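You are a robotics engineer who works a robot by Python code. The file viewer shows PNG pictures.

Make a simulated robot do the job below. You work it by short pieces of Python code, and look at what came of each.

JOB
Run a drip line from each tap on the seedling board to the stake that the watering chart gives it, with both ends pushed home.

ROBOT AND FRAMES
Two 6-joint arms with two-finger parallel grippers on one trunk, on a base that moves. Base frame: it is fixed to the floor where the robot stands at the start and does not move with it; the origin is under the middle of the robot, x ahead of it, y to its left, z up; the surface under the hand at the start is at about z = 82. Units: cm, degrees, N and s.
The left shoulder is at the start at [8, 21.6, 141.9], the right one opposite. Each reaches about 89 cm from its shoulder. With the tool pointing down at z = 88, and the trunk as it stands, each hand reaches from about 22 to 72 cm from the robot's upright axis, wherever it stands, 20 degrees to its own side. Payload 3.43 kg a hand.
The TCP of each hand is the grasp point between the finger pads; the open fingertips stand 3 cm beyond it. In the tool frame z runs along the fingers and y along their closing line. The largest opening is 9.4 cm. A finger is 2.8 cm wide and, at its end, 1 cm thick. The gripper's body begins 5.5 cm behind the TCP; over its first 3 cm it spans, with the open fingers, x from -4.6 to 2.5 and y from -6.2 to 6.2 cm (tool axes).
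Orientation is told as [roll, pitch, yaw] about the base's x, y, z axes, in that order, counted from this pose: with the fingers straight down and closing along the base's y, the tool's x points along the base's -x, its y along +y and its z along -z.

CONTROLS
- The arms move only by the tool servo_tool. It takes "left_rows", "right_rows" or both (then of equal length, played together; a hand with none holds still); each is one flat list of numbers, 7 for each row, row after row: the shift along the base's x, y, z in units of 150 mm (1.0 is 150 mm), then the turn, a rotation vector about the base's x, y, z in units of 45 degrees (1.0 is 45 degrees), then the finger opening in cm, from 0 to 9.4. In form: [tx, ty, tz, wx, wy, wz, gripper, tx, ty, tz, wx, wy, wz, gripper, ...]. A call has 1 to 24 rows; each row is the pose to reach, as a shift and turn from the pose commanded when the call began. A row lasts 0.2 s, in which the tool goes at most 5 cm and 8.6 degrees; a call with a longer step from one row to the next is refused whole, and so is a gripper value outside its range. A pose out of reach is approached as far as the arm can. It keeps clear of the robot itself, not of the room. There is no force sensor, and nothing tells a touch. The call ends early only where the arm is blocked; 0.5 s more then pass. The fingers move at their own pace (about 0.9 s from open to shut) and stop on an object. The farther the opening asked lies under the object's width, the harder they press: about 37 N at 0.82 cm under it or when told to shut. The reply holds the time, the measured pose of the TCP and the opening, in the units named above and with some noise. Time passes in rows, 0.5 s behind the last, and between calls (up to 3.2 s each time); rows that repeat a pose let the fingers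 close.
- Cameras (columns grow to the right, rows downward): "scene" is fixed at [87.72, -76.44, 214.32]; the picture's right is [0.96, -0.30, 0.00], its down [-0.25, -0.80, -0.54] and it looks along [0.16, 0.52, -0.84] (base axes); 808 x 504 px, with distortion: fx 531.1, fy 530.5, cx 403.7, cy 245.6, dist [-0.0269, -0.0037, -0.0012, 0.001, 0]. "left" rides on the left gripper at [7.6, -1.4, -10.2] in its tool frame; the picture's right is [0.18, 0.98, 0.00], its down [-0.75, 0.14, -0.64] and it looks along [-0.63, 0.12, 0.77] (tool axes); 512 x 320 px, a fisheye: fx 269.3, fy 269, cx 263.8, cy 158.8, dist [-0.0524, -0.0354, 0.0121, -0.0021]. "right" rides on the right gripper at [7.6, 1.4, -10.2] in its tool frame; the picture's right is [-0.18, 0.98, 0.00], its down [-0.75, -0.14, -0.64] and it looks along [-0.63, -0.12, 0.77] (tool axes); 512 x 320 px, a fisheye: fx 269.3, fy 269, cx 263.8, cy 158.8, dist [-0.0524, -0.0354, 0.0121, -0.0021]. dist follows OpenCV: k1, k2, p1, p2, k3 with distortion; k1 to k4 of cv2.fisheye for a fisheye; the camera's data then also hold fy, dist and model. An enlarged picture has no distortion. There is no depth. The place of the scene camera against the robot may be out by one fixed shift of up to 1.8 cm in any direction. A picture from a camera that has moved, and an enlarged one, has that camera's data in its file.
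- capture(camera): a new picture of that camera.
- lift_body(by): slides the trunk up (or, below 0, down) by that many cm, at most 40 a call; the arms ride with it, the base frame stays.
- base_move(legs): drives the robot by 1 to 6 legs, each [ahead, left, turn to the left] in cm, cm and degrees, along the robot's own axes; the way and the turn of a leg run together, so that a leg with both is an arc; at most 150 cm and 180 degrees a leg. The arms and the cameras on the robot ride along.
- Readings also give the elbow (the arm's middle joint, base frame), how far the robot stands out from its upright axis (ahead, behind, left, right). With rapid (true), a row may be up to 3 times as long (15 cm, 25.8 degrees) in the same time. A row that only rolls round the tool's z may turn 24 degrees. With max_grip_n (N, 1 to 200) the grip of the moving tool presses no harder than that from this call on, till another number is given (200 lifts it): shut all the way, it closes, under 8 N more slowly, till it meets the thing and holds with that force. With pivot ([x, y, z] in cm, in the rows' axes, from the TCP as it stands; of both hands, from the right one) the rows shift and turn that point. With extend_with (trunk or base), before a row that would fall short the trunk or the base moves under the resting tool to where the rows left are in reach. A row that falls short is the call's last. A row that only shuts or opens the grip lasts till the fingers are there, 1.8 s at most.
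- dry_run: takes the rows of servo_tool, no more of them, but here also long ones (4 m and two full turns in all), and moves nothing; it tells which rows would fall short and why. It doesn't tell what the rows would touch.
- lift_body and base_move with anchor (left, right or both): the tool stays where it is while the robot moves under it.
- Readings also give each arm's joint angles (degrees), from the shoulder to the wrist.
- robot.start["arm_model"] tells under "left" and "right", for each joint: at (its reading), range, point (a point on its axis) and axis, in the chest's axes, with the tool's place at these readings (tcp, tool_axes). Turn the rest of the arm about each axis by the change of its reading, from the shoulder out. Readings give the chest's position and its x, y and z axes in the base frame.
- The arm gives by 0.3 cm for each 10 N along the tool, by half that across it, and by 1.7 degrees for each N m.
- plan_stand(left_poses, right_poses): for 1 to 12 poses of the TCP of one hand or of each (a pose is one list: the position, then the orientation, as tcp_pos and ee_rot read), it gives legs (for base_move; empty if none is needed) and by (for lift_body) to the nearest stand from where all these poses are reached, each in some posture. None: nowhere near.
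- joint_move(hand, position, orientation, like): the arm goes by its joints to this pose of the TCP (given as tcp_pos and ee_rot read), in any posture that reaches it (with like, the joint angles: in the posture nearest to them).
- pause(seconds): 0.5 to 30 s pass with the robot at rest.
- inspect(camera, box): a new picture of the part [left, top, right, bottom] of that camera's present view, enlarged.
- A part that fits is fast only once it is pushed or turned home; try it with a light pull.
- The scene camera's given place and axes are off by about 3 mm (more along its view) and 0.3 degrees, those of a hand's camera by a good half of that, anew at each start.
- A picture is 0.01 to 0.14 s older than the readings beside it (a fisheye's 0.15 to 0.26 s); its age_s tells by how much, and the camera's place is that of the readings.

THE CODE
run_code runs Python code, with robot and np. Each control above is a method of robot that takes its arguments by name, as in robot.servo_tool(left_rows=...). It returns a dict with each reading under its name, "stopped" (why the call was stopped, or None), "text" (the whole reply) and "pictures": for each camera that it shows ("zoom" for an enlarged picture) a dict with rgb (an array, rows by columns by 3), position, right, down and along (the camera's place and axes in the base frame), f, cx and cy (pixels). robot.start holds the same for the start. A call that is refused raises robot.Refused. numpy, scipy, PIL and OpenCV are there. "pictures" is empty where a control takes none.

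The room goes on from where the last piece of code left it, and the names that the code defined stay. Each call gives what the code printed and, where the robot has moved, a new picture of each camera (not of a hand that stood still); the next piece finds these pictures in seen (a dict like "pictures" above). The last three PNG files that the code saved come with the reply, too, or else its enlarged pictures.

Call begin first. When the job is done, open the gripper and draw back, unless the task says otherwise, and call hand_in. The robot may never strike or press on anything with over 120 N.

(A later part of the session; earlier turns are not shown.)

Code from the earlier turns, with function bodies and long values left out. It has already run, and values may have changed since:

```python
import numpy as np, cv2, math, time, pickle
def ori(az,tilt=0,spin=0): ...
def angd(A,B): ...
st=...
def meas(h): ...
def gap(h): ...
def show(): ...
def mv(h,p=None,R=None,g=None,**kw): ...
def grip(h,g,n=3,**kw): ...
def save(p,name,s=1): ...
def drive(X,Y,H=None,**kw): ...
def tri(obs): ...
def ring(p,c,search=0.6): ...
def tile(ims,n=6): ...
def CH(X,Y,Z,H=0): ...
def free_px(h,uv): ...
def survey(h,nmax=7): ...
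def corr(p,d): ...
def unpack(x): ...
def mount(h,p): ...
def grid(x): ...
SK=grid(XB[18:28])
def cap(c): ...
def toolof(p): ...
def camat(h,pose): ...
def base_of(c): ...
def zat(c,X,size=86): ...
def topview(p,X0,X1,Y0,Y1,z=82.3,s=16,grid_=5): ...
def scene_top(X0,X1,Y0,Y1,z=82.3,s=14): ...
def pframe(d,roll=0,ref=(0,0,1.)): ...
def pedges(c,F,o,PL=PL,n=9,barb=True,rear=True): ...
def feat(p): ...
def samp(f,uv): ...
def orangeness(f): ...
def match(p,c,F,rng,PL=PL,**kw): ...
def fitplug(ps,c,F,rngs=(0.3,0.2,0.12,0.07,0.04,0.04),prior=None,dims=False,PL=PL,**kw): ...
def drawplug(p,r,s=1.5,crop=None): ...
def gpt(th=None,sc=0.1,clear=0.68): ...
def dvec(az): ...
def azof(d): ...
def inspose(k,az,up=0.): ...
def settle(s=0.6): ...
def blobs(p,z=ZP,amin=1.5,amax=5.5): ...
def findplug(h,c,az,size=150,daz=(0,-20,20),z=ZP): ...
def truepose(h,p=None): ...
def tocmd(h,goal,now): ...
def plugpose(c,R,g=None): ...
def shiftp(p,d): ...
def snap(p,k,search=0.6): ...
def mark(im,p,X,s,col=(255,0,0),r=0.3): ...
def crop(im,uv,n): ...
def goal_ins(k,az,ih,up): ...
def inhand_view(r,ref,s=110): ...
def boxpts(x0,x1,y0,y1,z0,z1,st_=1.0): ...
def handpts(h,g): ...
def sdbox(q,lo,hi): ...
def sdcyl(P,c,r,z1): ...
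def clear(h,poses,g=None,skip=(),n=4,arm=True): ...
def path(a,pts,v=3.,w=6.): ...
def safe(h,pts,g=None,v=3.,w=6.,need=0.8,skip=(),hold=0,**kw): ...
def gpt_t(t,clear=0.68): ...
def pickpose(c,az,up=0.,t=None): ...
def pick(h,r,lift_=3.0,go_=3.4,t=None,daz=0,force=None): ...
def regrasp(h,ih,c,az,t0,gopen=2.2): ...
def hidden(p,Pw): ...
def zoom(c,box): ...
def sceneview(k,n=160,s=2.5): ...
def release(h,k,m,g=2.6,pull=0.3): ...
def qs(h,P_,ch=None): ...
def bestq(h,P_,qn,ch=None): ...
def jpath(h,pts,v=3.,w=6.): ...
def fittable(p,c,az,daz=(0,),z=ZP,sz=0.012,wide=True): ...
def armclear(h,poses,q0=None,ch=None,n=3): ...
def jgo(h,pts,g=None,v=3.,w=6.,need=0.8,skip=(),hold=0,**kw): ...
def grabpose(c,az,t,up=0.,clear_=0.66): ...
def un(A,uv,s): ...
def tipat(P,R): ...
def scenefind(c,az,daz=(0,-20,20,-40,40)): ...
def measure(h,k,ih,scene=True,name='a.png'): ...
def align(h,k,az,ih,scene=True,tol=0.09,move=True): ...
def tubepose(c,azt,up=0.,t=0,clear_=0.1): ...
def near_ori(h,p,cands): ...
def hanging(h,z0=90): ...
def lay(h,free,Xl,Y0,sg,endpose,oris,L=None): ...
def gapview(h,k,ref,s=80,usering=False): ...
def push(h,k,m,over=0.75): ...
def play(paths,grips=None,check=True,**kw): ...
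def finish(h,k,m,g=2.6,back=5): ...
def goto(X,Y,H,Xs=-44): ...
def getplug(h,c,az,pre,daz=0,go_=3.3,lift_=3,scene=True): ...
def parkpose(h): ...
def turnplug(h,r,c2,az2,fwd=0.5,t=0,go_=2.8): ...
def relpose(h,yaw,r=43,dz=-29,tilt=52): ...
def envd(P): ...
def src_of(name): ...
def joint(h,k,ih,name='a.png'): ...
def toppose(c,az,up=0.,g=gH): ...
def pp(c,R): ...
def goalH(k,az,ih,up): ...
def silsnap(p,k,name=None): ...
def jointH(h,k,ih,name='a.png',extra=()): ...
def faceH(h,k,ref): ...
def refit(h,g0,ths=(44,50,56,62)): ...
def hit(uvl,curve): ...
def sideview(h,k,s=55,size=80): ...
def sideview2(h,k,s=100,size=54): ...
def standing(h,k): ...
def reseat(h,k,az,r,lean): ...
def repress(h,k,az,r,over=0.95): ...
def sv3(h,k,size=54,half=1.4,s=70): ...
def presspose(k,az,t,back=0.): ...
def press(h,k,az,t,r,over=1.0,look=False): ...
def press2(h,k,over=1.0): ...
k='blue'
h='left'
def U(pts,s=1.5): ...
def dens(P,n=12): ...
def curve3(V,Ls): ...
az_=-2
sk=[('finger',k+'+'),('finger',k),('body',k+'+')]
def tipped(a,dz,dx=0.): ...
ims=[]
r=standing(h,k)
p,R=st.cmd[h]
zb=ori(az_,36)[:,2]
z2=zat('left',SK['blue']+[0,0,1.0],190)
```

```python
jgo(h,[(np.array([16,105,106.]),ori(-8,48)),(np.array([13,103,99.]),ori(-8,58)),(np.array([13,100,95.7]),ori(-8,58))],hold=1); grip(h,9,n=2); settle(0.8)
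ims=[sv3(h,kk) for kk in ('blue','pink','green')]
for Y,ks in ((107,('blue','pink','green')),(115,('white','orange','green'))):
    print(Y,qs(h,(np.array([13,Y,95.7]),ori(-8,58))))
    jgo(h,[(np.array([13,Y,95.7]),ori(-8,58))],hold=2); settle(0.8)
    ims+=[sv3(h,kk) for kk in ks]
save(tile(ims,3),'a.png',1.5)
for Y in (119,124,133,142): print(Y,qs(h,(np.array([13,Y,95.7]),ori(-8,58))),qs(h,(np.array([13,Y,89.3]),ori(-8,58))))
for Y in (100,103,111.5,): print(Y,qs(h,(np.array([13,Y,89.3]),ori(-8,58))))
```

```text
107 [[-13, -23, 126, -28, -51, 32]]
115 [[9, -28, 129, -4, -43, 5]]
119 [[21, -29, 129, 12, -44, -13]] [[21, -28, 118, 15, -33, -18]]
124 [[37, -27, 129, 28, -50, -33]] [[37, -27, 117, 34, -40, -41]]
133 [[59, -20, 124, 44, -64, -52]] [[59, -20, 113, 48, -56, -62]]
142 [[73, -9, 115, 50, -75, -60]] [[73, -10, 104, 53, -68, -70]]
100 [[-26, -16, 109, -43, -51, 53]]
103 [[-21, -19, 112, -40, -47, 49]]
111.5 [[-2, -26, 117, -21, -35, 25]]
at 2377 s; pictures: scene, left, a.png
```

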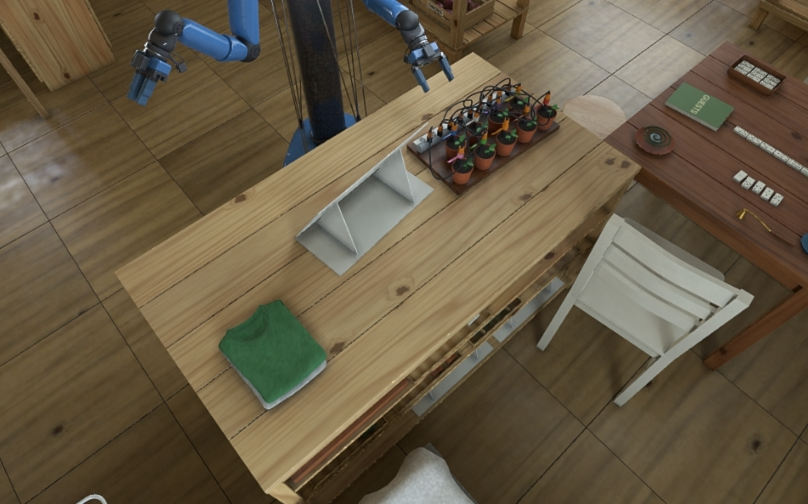

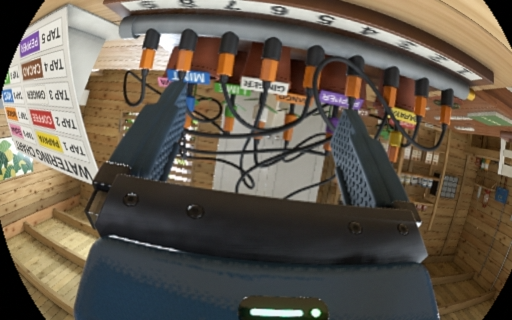

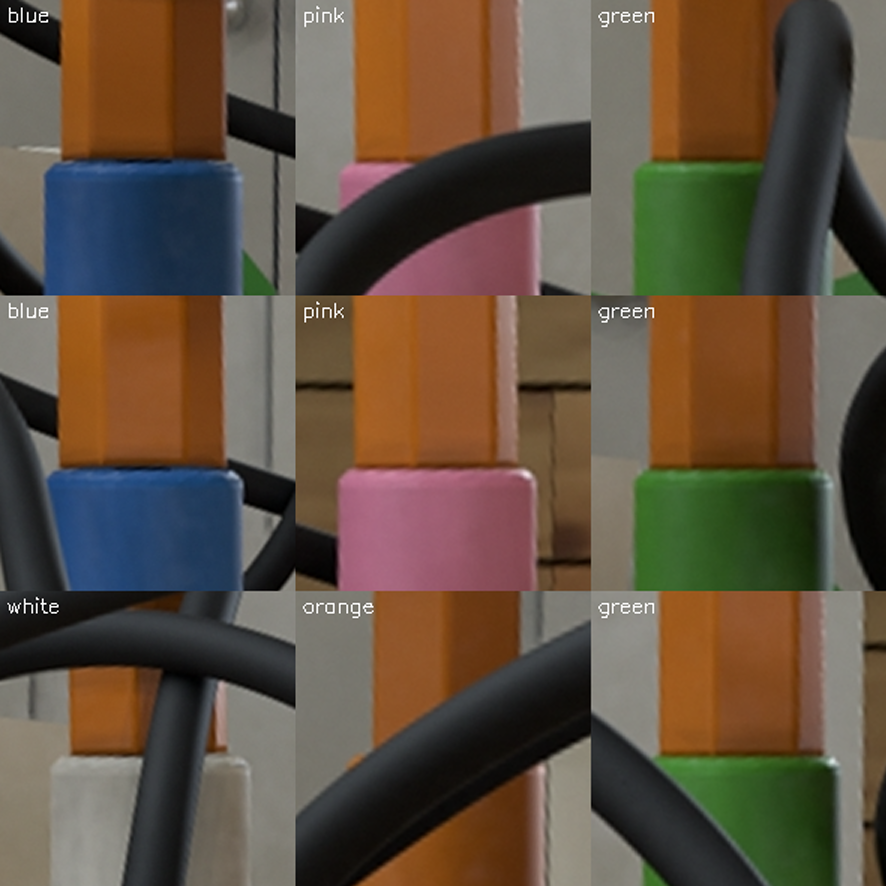

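```python
A1=cap(h)
jgo(h,[(np.array([11.5,119,95.7]),ori(-8,58))],hold=2); settle(0.8)
A2=cap(h)
save(np.rot90(A1['rgb'],2).copy(),'a.png',2); save(np.rot90(A2['rgb'],2).copy(),'b.png',2)
ims=[sv3(h,kk) for kk in ('white','orange','purple')]; save(tile(ims,3),'c.png',1.5)
```

```text
at 2378 s; pictures: scene, left, a.png, b.png, c.png
```

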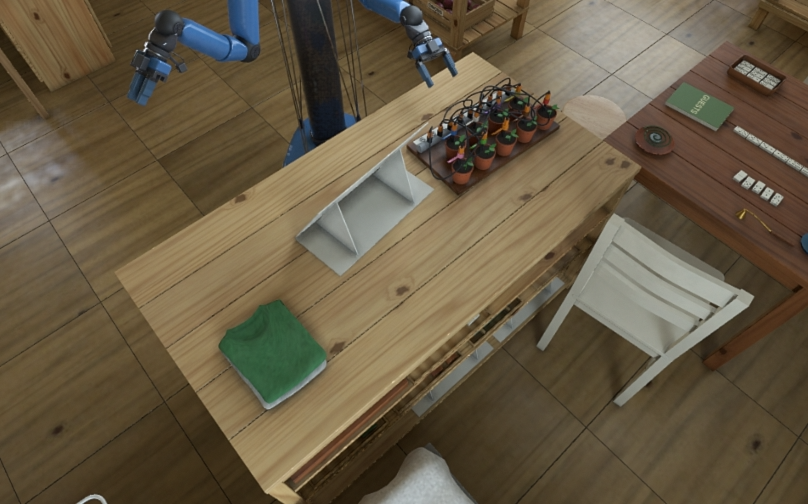

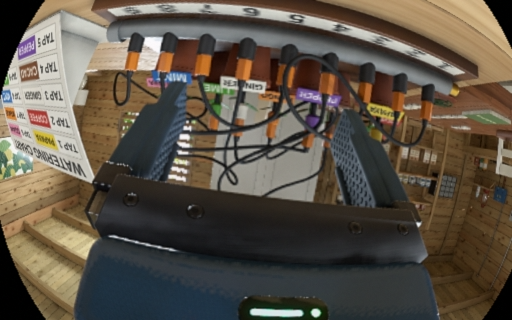

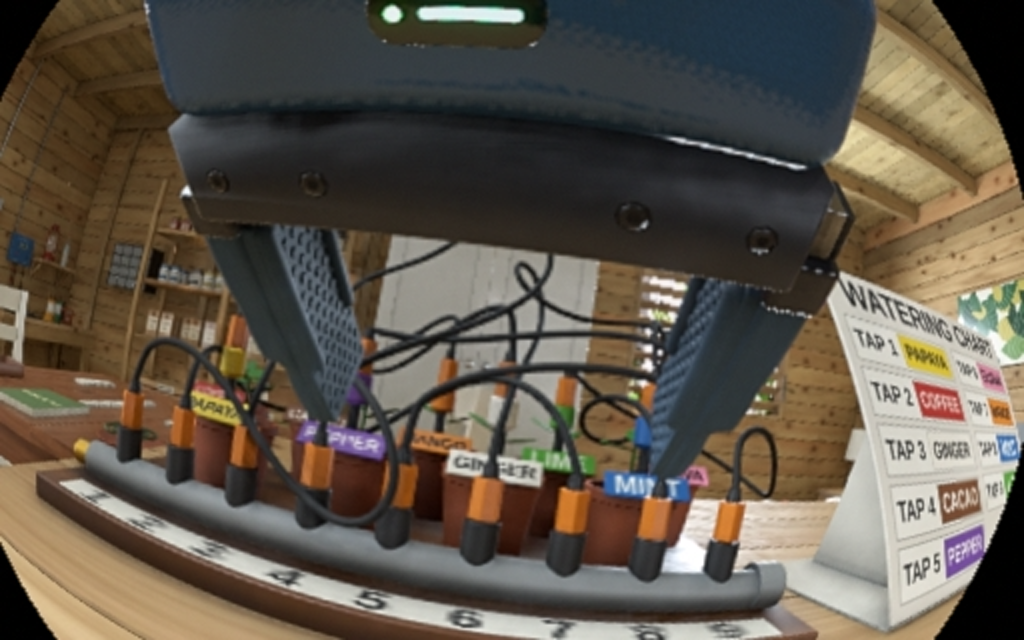

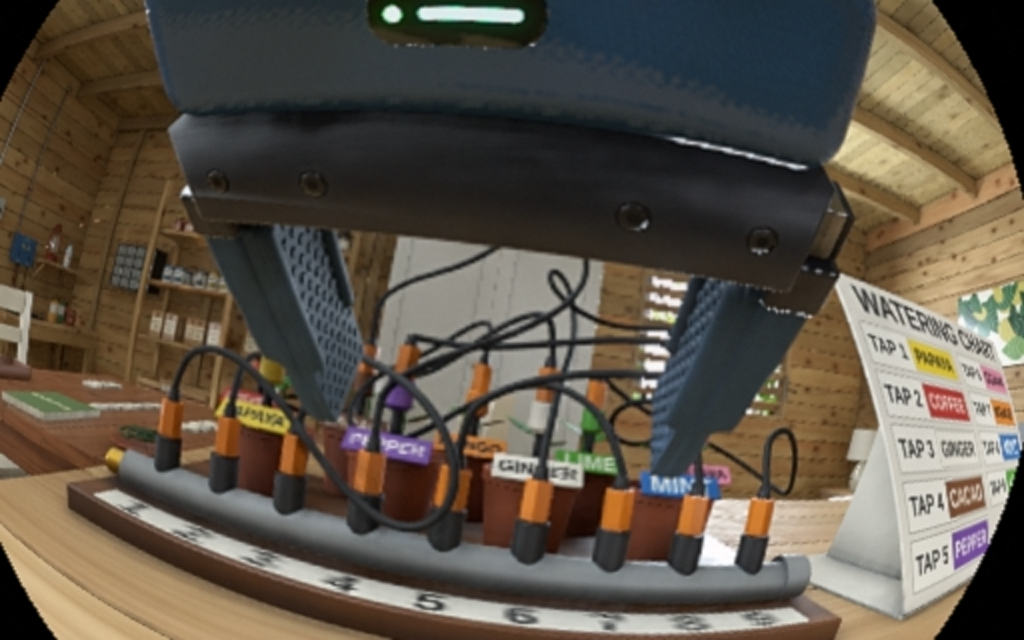

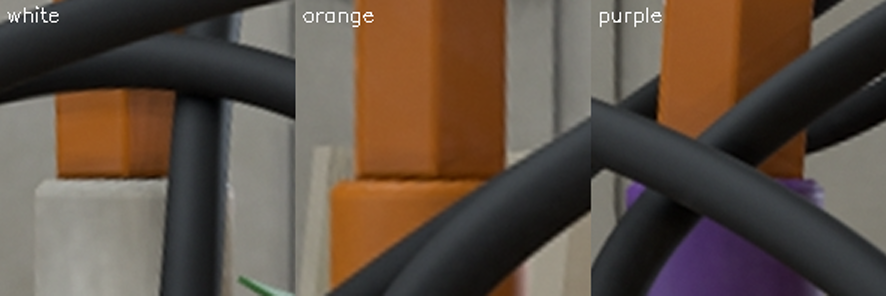

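```python
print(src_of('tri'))
def U2(uv): return np.array([511,319])-((np.array(uv,float)+0.5)/2-0.5)
for a,b in (((393,470),(455,470)),((345,521),(408,526))):
    print(tri([A1,A2],[U2(a),U2(b)]))
ims=[]
for Y,ks in ((124,('purple','brown','orange')),(128,('purple','brown','yellow')),(133,('yellow','red','brown')),(142,('yellow','red','brown'))):
    jgo(h,[(np.array([12,Y,95.7]),ori(-8,58))],hold=2); settle(0.8)
    ims+=[sv3(h,kk) for kk in ks]
save(tile(ims,6),'a.png',1.2)
```

```text
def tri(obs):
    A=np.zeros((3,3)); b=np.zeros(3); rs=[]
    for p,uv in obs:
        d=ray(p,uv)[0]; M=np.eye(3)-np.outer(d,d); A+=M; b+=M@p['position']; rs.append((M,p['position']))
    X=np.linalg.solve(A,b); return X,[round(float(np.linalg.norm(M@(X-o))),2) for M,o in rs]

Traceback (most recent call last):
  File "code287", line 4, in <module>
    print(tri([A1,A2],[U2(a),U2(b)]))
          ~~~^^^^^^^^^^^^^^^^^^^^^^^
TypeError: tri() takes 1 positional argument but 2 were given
at 2378 s; pictures: none, as the robot has not moved
```

```python
Xs=[]
for a,b in (((393,470),(455,470)),((345,521),(408,526))):
    t=tri([(A1,U2(a)),(A2,U2(b))]); print(t); Xs.append(t[0][0])
assert min(Xs)>17
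ims=[]
for Y,ks in ((124,('purple','brown','orange')),(128,('purple','brown','yellow')),(133,('yellow','red','brown')),(142,('yellow','red','brown'))):
    jgo(h,[(np.array([12,Y,95.7]),ori(-8,58))],hold=2); settle(0.8)
    ims+=[sv3(h,kk) for kk in ks]
save(tile(ims,6),'a.png',1.2)
```

```text
(array([ 24.35, 118.48,  90.49]), [0.08, 0.08])
(array([ 23.56, 120.28,  87.61]), [0.04, 0.04])
Traceback (most recent call last):
  File "code288", line 7, in <module>
    jgo(h,[(np.array([12,Y,95.7]),ori(-8,58))],hold=2); settle(0.8)
    ~~~^^^^^^^^^^^^^^^^^^^^^^^^^^^^^^^^^^^^^^^^^^^^^^^
  File "code105", line 25, in play
    st.cmd[h]=meas(h); raise RuntimeError('%s hand did not arrive'%h)
                       ^^^^^^^^^^^^^^^^^^^^^^^^^^^^^^^^^^^^^^^^^^^^^^
RuntimeError: left hand did not arrive
at 2378 s; pictures: scene
```

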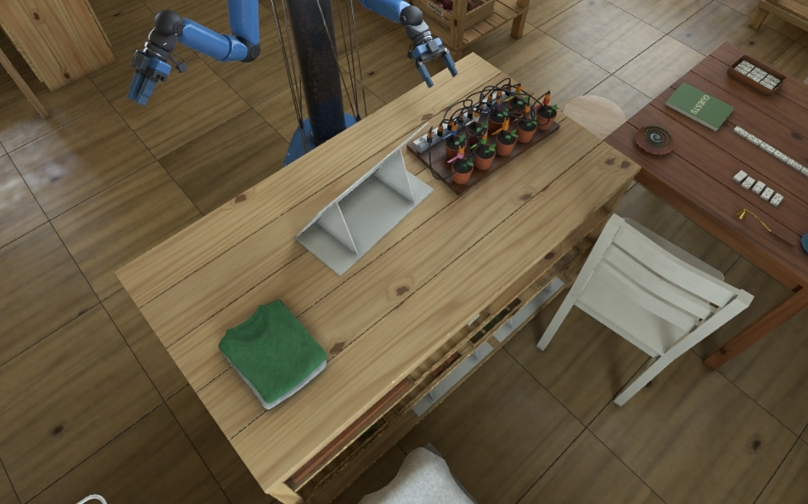

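```python
print(st.r['text']); show(); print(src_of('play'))
```

```text
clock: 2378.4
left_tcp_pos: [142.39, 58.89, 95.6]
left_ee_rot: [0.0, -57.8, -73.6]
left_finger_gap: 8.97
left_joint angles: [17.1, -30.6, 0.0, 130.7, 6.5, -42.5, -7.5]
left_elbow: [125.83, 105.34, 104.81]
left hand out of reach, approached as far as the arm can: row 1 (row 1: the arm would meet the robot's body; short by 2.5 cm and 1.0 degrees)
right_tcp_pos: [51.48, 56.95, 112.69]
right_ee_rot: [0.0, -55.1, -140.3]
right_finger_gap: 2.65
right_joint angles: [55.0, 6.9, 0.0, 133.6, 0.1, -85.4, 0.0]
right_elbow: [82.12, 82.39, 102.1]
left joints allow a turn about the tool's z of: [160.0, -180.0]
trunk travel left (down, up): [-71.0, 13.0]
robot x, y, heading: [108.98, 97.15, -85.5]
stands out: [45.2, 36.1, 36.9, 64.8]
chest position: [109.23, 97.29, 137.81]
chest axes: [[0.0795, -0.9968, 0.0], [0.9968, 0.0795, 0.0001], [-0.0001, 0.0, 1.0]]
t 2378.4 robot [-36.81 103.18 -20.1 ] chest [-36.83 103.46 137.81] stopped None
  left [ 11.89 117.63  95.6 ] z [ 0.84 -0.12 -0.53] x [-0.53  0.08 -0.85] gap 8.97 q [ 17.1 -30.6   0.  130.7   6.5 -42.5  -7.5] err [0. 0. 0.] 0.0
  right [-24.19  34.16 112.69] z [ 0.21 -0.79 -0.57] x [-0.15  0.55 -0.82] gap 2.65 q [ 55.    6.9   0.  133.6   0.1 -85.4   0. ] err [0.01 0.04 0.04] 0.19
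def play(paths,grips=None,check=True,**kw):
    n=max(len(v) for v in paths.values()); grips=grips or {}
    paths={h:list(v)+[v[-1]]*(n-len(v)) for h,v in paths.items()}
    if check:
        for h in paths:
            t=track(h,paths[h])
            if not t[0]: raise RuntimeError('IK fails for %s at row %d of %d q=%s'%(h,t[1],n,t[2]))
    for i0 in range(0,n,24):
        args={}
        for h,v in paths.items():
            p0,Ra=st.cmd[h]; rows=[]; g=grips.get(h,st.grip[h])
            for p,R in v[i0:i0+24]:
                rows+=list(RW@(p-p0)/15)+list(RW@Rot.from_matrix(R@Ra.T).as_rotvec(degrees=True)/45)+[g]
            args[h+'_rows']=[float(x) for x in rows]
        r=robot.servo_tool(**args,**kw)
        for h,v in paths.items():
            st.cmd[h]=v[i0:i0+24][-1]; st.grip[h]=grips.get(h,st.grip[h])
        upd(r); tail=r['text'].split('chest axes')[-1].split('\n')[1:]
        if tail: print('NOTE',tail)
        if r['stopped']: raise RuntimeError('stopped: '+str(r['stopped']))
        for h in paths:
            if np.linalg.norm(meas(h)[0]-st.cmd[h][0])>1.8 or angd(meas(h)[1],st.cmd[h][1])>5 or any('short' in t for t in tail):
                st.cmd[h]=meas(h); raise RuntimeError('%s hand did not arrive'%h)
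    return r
at 2378 s; pictures: none, as the robot has not moved
```

```python
mv(h,np.array([14,112,95.7]),ori(-8,58),v=2,hold=1)
jgo(h,[(np.array([14,111.5,89.3]),ori(-8,58))],hold=2); settle(0.8)
ims=[sideview2(h,kk,s=80) for kk in ('t5','t6','t7','t8')]
jgo(h,[(np.array([14,104,89.3]),ori(-8,58))],hold=2); settle(0.8)
ims+=[sideview2(h,kk,s=80) for kk in ('t7','t8','t9')]
save(tile(ims,4),'a.png',1.3); show()
```

```text
t 2383.6 robot [-36.81 103.18 -20.1 ] chest [-36.82 103.47 137.81] stopped None
  left [ 13.8  103.84  89.57] z [ 0.84 -0.12 -0.53] x [-0.53  0.07 -0.85] gap 8.97 q [-18.5 -18.9   0.  112.2 -37.1 -45.8  45.2] err [-0.2  -0.16  0.27] 0.11
  right [-24.19  34.17 112.69] z [ 0.21 -0.79 -0.57] x [-0.15  0.55 -0.82] gap 2.65 q [ 55.    6.9   0.  133.6   0.1 -85.4   0. ] err [0.01 0.05 0.04] 0.19
at 2384 s; pictures: scene, left, a.png
```

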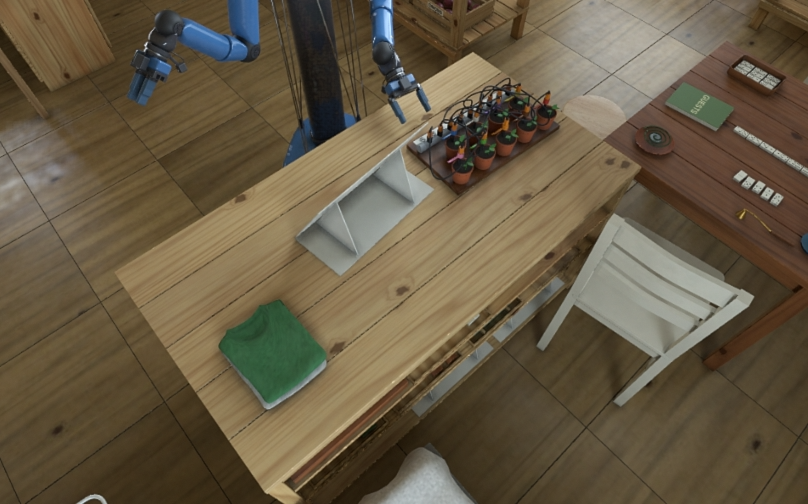

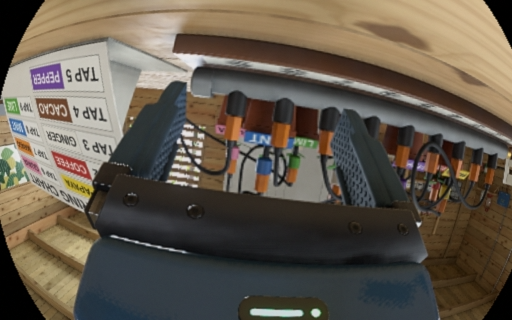

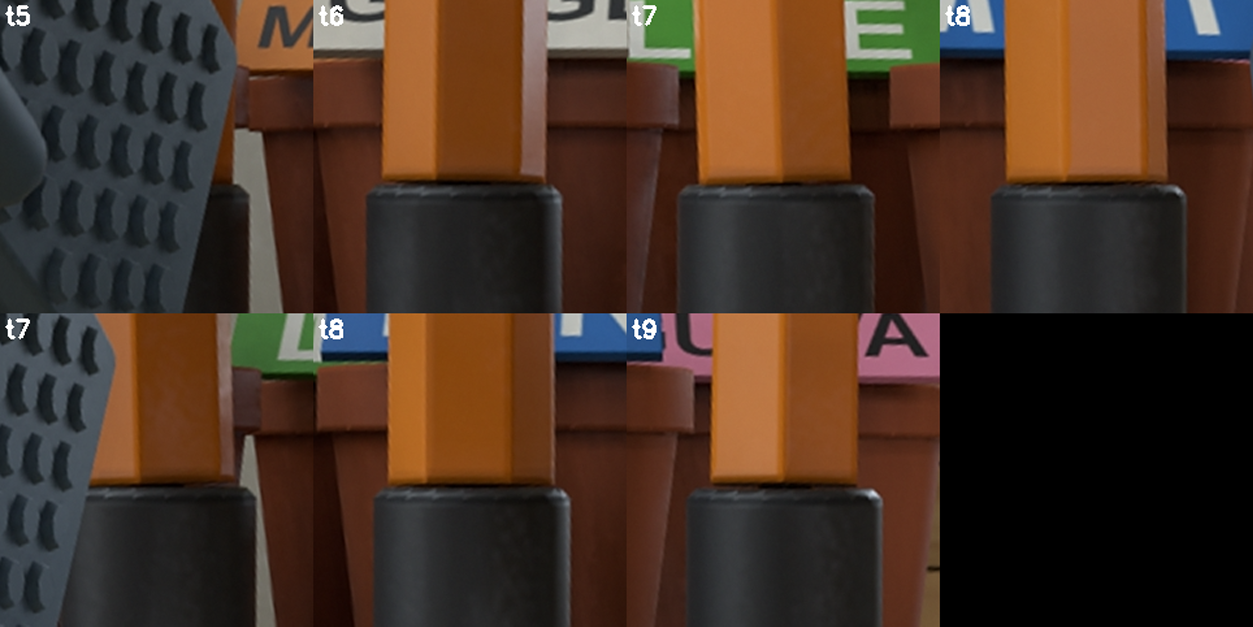

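```python
jgo(h,[(np.array([12,102,99.]),ori(-8,58))],hold=1)
drive(-37.5,129); show()
ims=[]
for Y,ks in ((121,('t4','t5')),(126,('t3','t4')),(133,('t1','t2','t3'))):
    print(qs(h,(np.array([13.5,Y,89.3]),ori(-8,58))))
    jgo(h,[(np.array([13.5,Y,89.3]),ori(-8,58))],hold=2); settle(0.8)
    ims+=[sideview2(h,kk,s=80) for kk in ks]
save(tile(ims,4),'a.png',1.3)
```

```text
t 2387.5 robot [-37.6  128.91 -20.2 ] chest [-37.28 129.2  137.83] stopped None
  left [ 11.21 127.67  98.95] z [ 0.84 -0.12 -0.53] x [-0.53  0.07 -0.85] gap 8.97 q [-25.2 -18.    0.  128.6 -35.  -63.7  39.1] err [0. 0. 0.] 0.0
  right [-25.13  59.91 112.69] z [ 0.21 -0.79 -0.57] x [-0.15  0.55 -0.82] gap 2.65 q [ 55.    6.9   0.  133.6   0.1 -85.4   0. ] err [0. 0. 0.] 0.0
[[-31, -9, 104, -45, -55, 57]]
[[-24, -15, 109, -41, -50, 51]]
[[-11, -22, 114, -31, -40, 37]]
at 2394 s; pictures: scene, right, left, a.png
```

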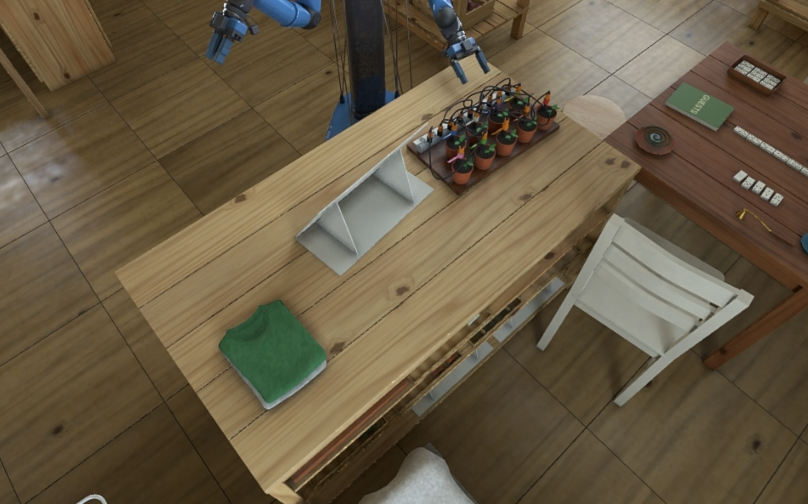

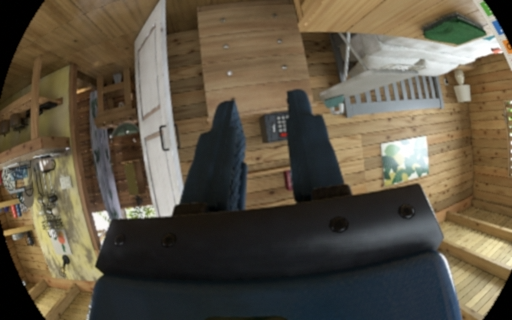

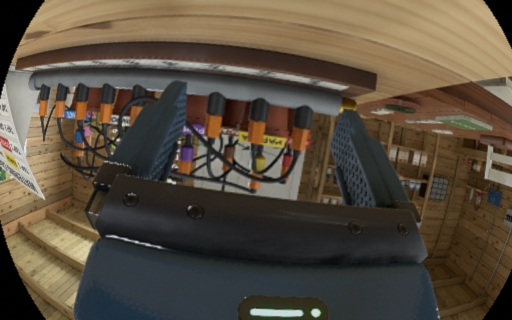

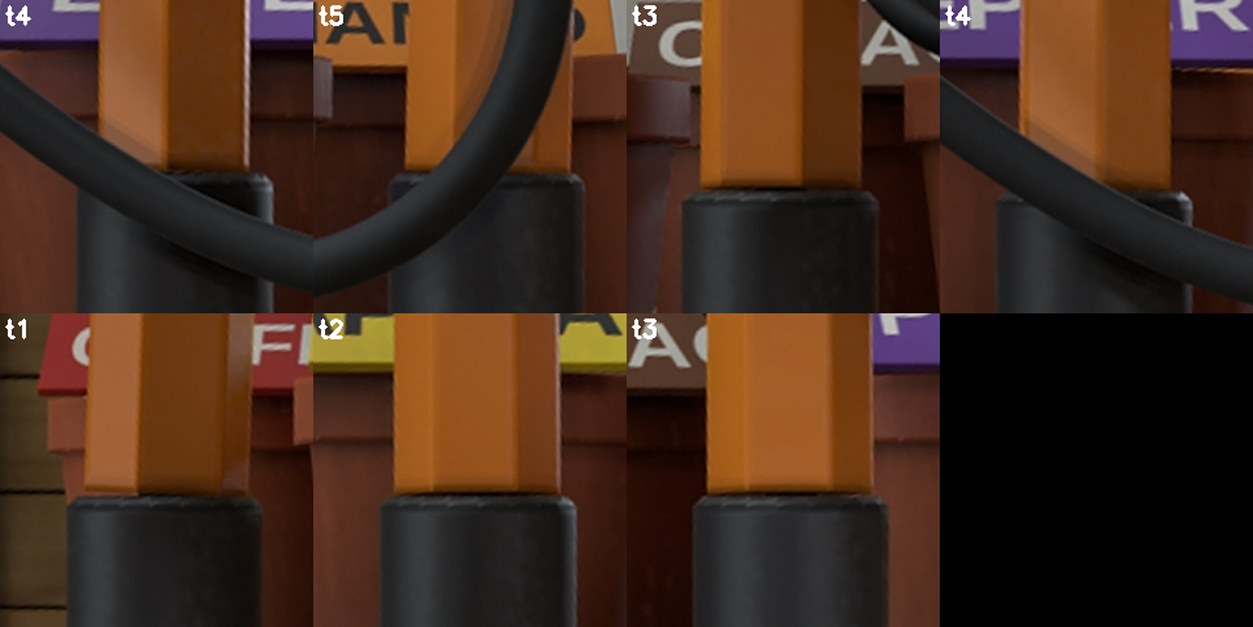

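```python
ims=[]
for Y,ks in ((140,('yellow','red','brown')),(133,('yellow','red','brown')),(128,('purple','brown','yellow')),(124,('purple','brown','orange'))):
    print(qs(h,(np.array([14,Y,95.7]),ori(-8,58))))
    jgo(h,[(np.array([14,Y,95.7]),ori(-8,58))],hold=2); settle(0.8)
    ims+=[sv3(h,kk) for kk in ks]
save(tile(ims,6),'a.png',1.2)
```

```text
[[8, -25, 127, -5, -44, 6]]
[[-10, -21, 125, -25, -50, 29]]
[[-20, -16, 121, -33, -56, 38]]
[[-26, -12, 117, -37, -60, 44]]
at 2402 s; pictures: scene, left, a.png
```

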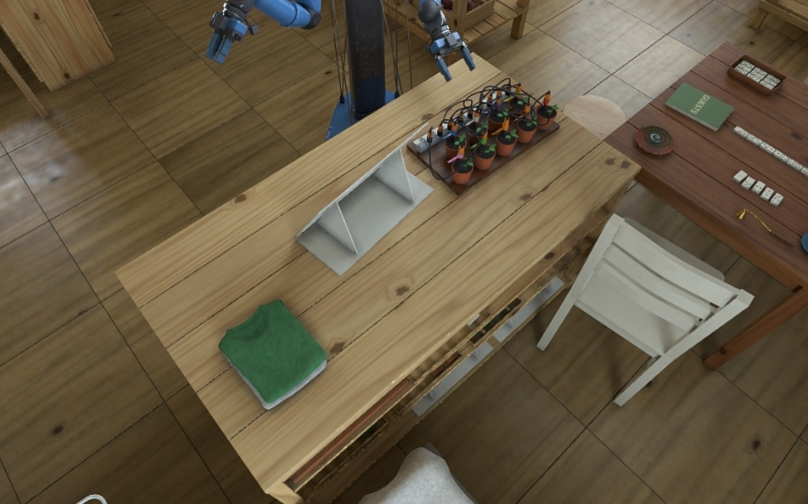

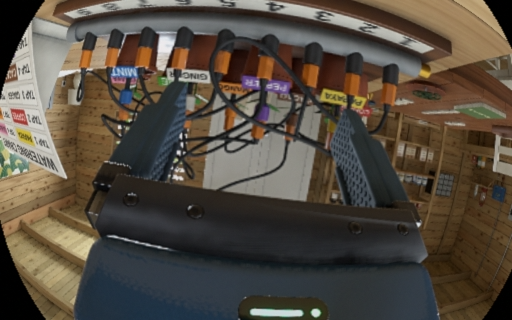

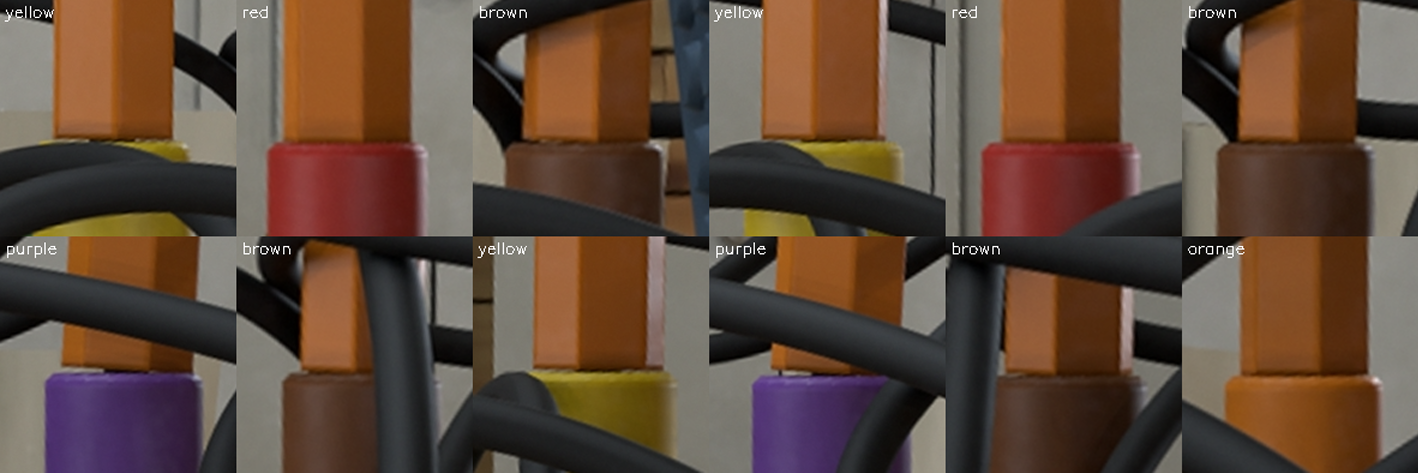

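```python
ims=[]
for Y,ks in ((126.5,('purple','brown')),(130,('purple','brown'))):
    jgo(h,[(np.array([17,Y,95.5]),ori(-8,58))],hold=2); settle(0.8)
    ims+=[sv3(h,kk,size=54,half=1.5,s=140) for kk in ks]
    r=standing(h,'purple')
save(tile(ims,2),'a.png',1.1)
z=zat('left',SK['purple']+[0,0,1.5],170); save(np.rot90(z['rgb'],2).copy(),'b.png',1.5)
```

```text
purple c-SK [ 0.06 -0.08  1.2 ] lean [0.3 2.9] q 0.54 in tool [-9.35 -1.36 15.02]
purple c-SK [-0.03 -0.18  1.11] lean [1.6 2.3] q 0.54 in tool [-9.61 -5.04 15.19]
at 2406 s; pictures: scene, left, a.png, b.png
```

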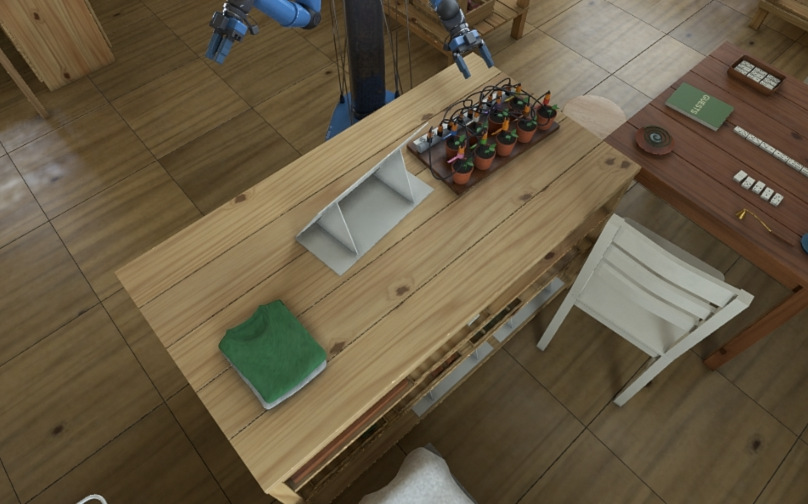

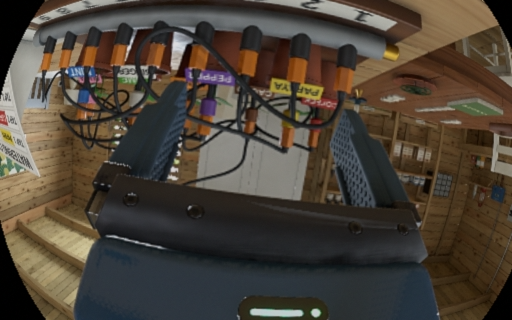

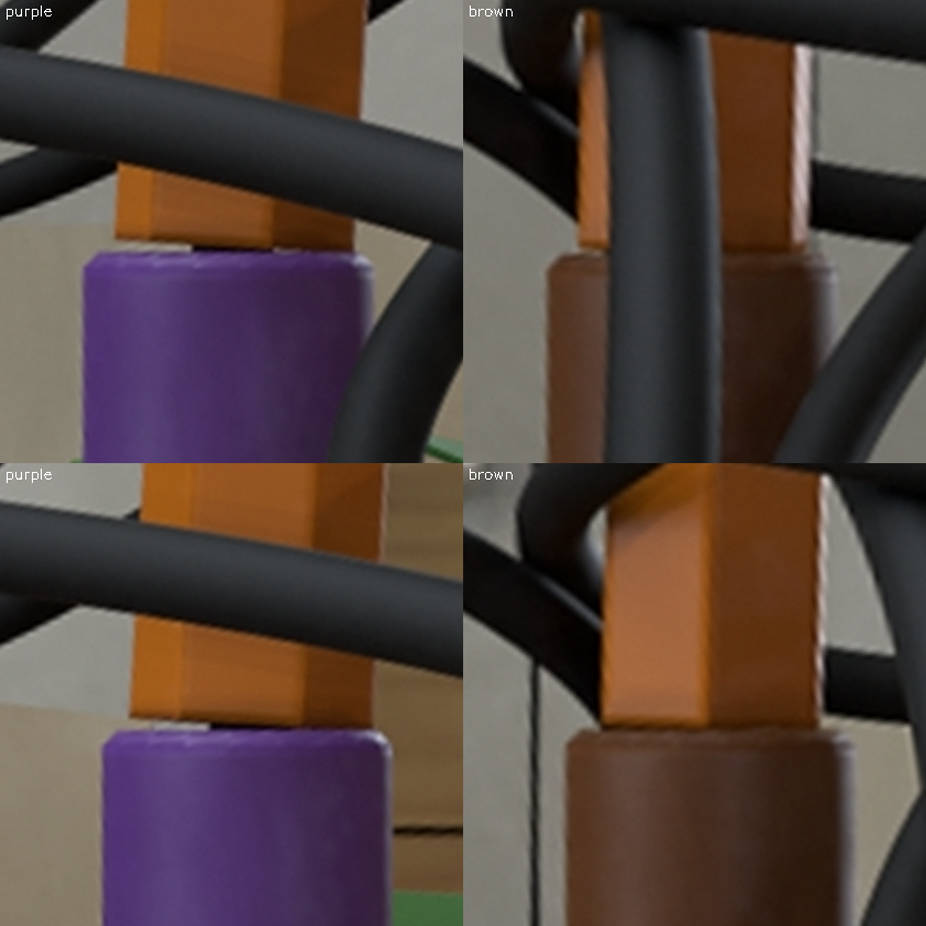

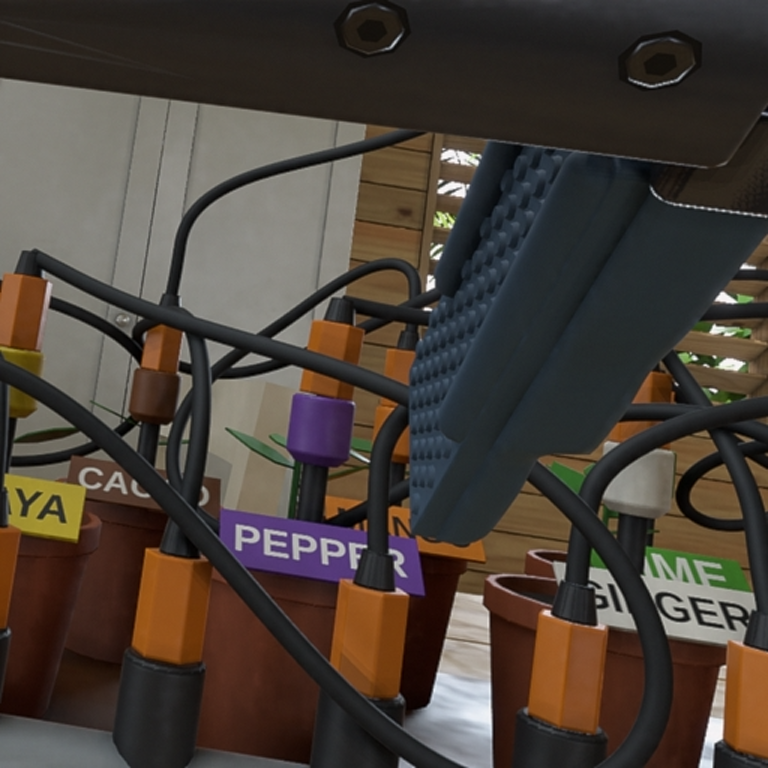

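```python
k='purple'; az_=-5; t_=45
for bk in (12,8,4,0): print(bk,presspose(k,az_,t_,bk)[0],qs('left',presspose(k,az_,t_,bk)),clear('left',presspose(k,az_,t_,bk),2.3))
jgo(h,[(np.array([15,127,101.]),ori(-8,55))],g=2.3,hold=1)
P0=presspose(k,az_,t_,12)
jgo(h,[(P0[0]+[-2,3,-1.5],P0[1])],hold=2); settle(0.8); V2=zat('left',SK[k]+[0,0,1.],200)
jgo(h,[(P0[0]+[0,-3,3],P0[1])],hold=2); settle(0.8); V3=zat('left',SK[k]+[0,0,1.],200)
jgo(h,[P0],hold=2); settle(0.8); V1=zat('left',SK[k]+[0,0,1.],200)
save(np.rot90(V1['rgb'],2).copy(),'a.png',1.5);save(np.rot90(V2['rgb'],2).copy(),'b.png',1.5);save(np.rot90(V3['rgb'],2).copy(),'c.png',1.5)
```

```text
12 [ 23.27 123.8  105.82] [[-14, 12, 117, -20, -88, 22]] [('finger', 'purple+', 9.99, 0), ('finger', 't4+', 11.66, 0), ('finger', 'purplepot', 11.72, 0), ('finger', 't3+', 11.73, 0)]
8 [ 26.09 123.56 103.  ] [[-12, 13, 110, -19, -82, 23]] [('finger', 'purple+', 6.02, 0), ('finger', 'purple', 7.95, 0), ('finger', 'purplepot', 8.03, 0), ('finger', 't4+', 8.65, 0)]
4 [ 28.91 123.31 100.17] [[-11, 15, 102, -19, -75, 24]] [('finger', 'purple+', 2.14, 0), ('finger', 'purple', 4.0, 0), ('finger', 'purplepot', 4.83, 0), ('finger', 't4+', 6.22, 0)]
0 [ 31.73 123.06  97.34] [[-9, 18, 92, -18, -69, 24]] [('finger', 'purple', 0.35, 0), ('finger', 'purple+', 0.35, 0), ('finger', 'purplepot', 2.1, 0), ('finger', 'yellowpot', 4.81, 0)]
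at 2413 s; pictures: scene, left, a.png, b.png, c.png
```

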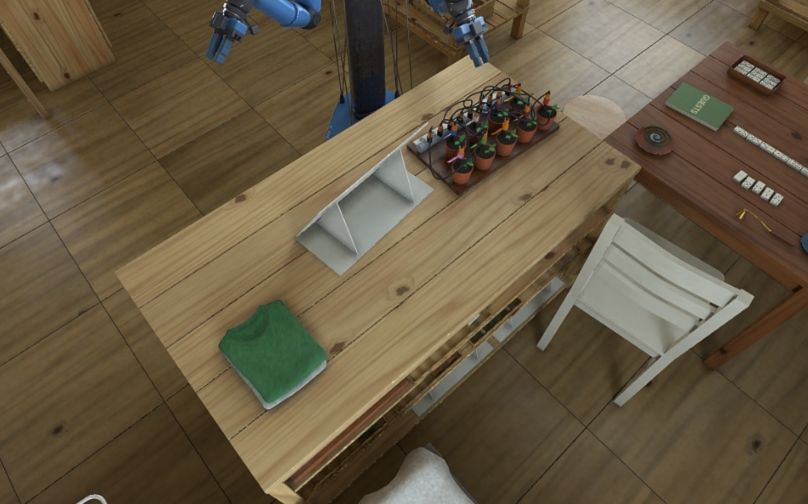

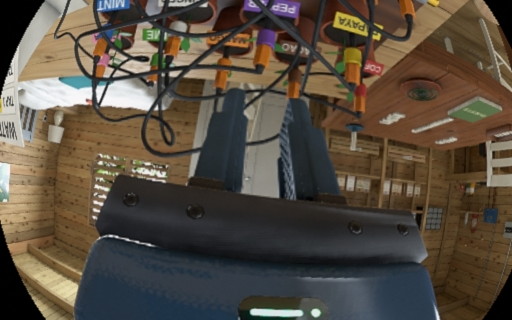

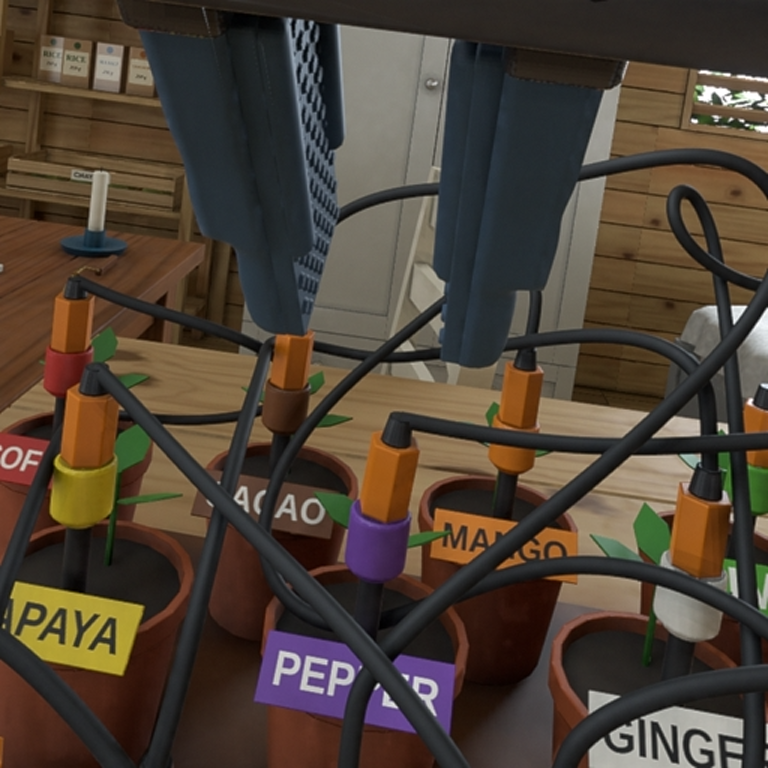

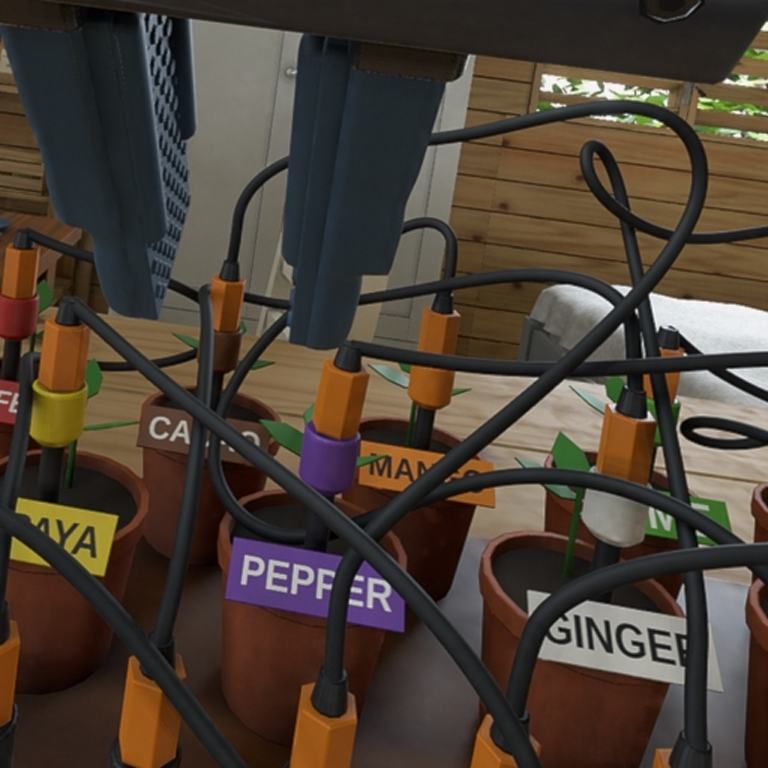

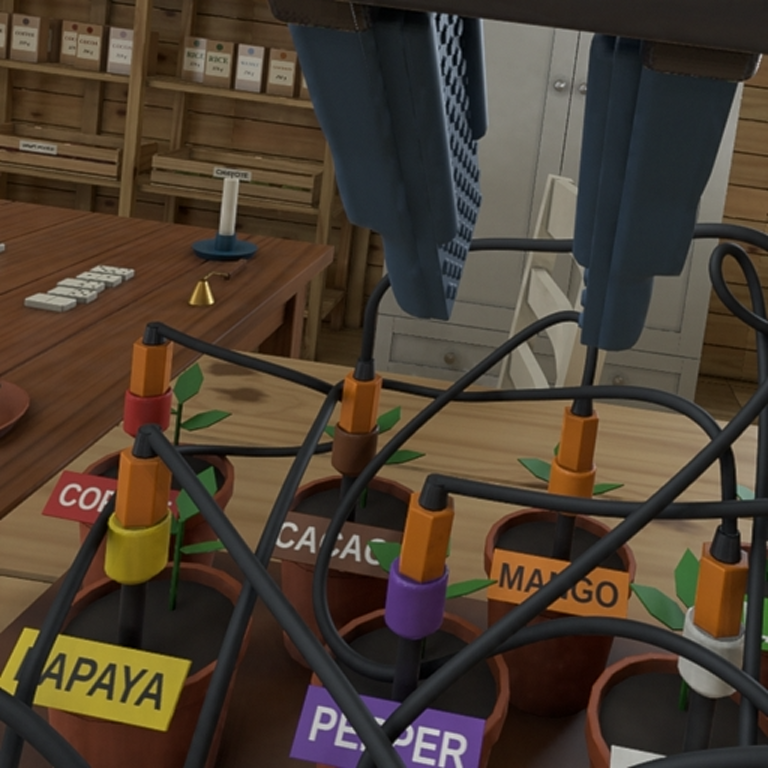

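```python
L4=curve3([V1,V2,V3],[[(350,740),(358,690),(390,645),(450,590),(520,535),(600,468),(680,395),(740,335),(765,290)],
 [(332,680),(338,590),(360,545),(410,495),(480,440),(560,373),(630,305),(680,245),(700,190),(685,130),(630,107)],
 [(375,745),(420,700),(490,640),(560,585),(630,525),(700,462),(765,392)]])
L1=curve3([V1,V2,V3],[[(110,385),(170,452),(230,512),(300,580),(370,655),(430,725),(455,760)],
 [(75,310),(150,368),(230,437),(310,497),(390,570),(460,650),(520,750)],
 [(155,440),(200,498),(250,570),(300,635),(350,705),(390,765)]])
print(L4,L1)
HP=handpts(h,2.3)
for az in (-15,-5,5):
  for nm,pts in HP.items():
    out=[]
    for L in (L4,L1):
        m=99
        for bk in (6,4,2,0,-0.3):
            p,R=presspose(k,az,45,bk); m=min(m,np.linalg.norm((p+pts@R.T)[:,None]-dens(L[:,:3])[None],axis=2).min())
        out.append(round(m,2))
    print(az,nm,out)
```

```text
[[ 32.18 122.97  88.31  34.71]
 [ 29.64 123.02  91.97  10.47]
 [ 30.01 122.34  93.06   6.72]
 [ 32.66 120.64  93.08   6.14]
 [ 40.13 117.29  90.84   4.92]
 [ 35.02 116.19  96.34   5.05]
 [ 35.08 114.07  99.05   4.79]
 [ 36.1  112.1  100.95   1.81]
 [ 30.19 114.29 103.77  16.97]] [[ 34.41 131.9   97.03   2.16]
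 [ 32.24 129.24  96.27   5.9 ]
 [ 30.54 127.03  95.74   2.83]
 [ 28.74 124.83  95.33   2.96]
 [ 27.23 122.94  94.81   3.07]
 [ 26.3  121.49  94.13  29.01]
 [ 26.01 120.89  93.67  56.53]]
-15 finger [np.float64(0.98), np.float64(1.03)]
-15 body [np.float64(5.17), np.float64(4.47)]
-15 cam [np.float64(11.96), np.float64(8.36)]
-5 finger [np.float64(0.97), np.float64(1.08)]
-5 body [np.float64(4.16), np.float64(4.5)]
-5 cam [np.float64(11.83), np.float64(7.96)]
5 finger [np.float64(1.11), np.float64(1.13)]
5 body [np.float64(3.25), np.float64(4.53)]
5 cam [np.float64(11.61), np.float64(7.75)]
at 2413 s; pictures: none, as the robot has not moved
```

```python
sk=[('finger',k+'+'),('finger',k),('body',k+'+')]
safe(h,[presspose(k,az_,t_,4)],v=1.2,hold=2); settle(0.8)
r=standing(h,k); z0=zat('left',SK[k]+[0,0,1.],190)
r=press(h,k,az_,t_,r,look=True)
z2=zat('left',SK[k]+[0,0,1.],190); save(np.hstack([np.rot90(z0['rgb'],2),np.rot90(z2['rgb'],2)]).copy(),'b.png',1.3)
```

```text
purple c-SK [-0.05 -0.12  0.98] lean [-3.8  3.3] q 0.52 in tool [-0.46 -0.07  6.98]
purple c-SK [-0.07 -0.07  0.99] lean [-3.5  2.5] q 0.48 in tool [-0.27 -0.16  2.82]
at 2419 s; pictures: scene, left, a.png, b.png
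```

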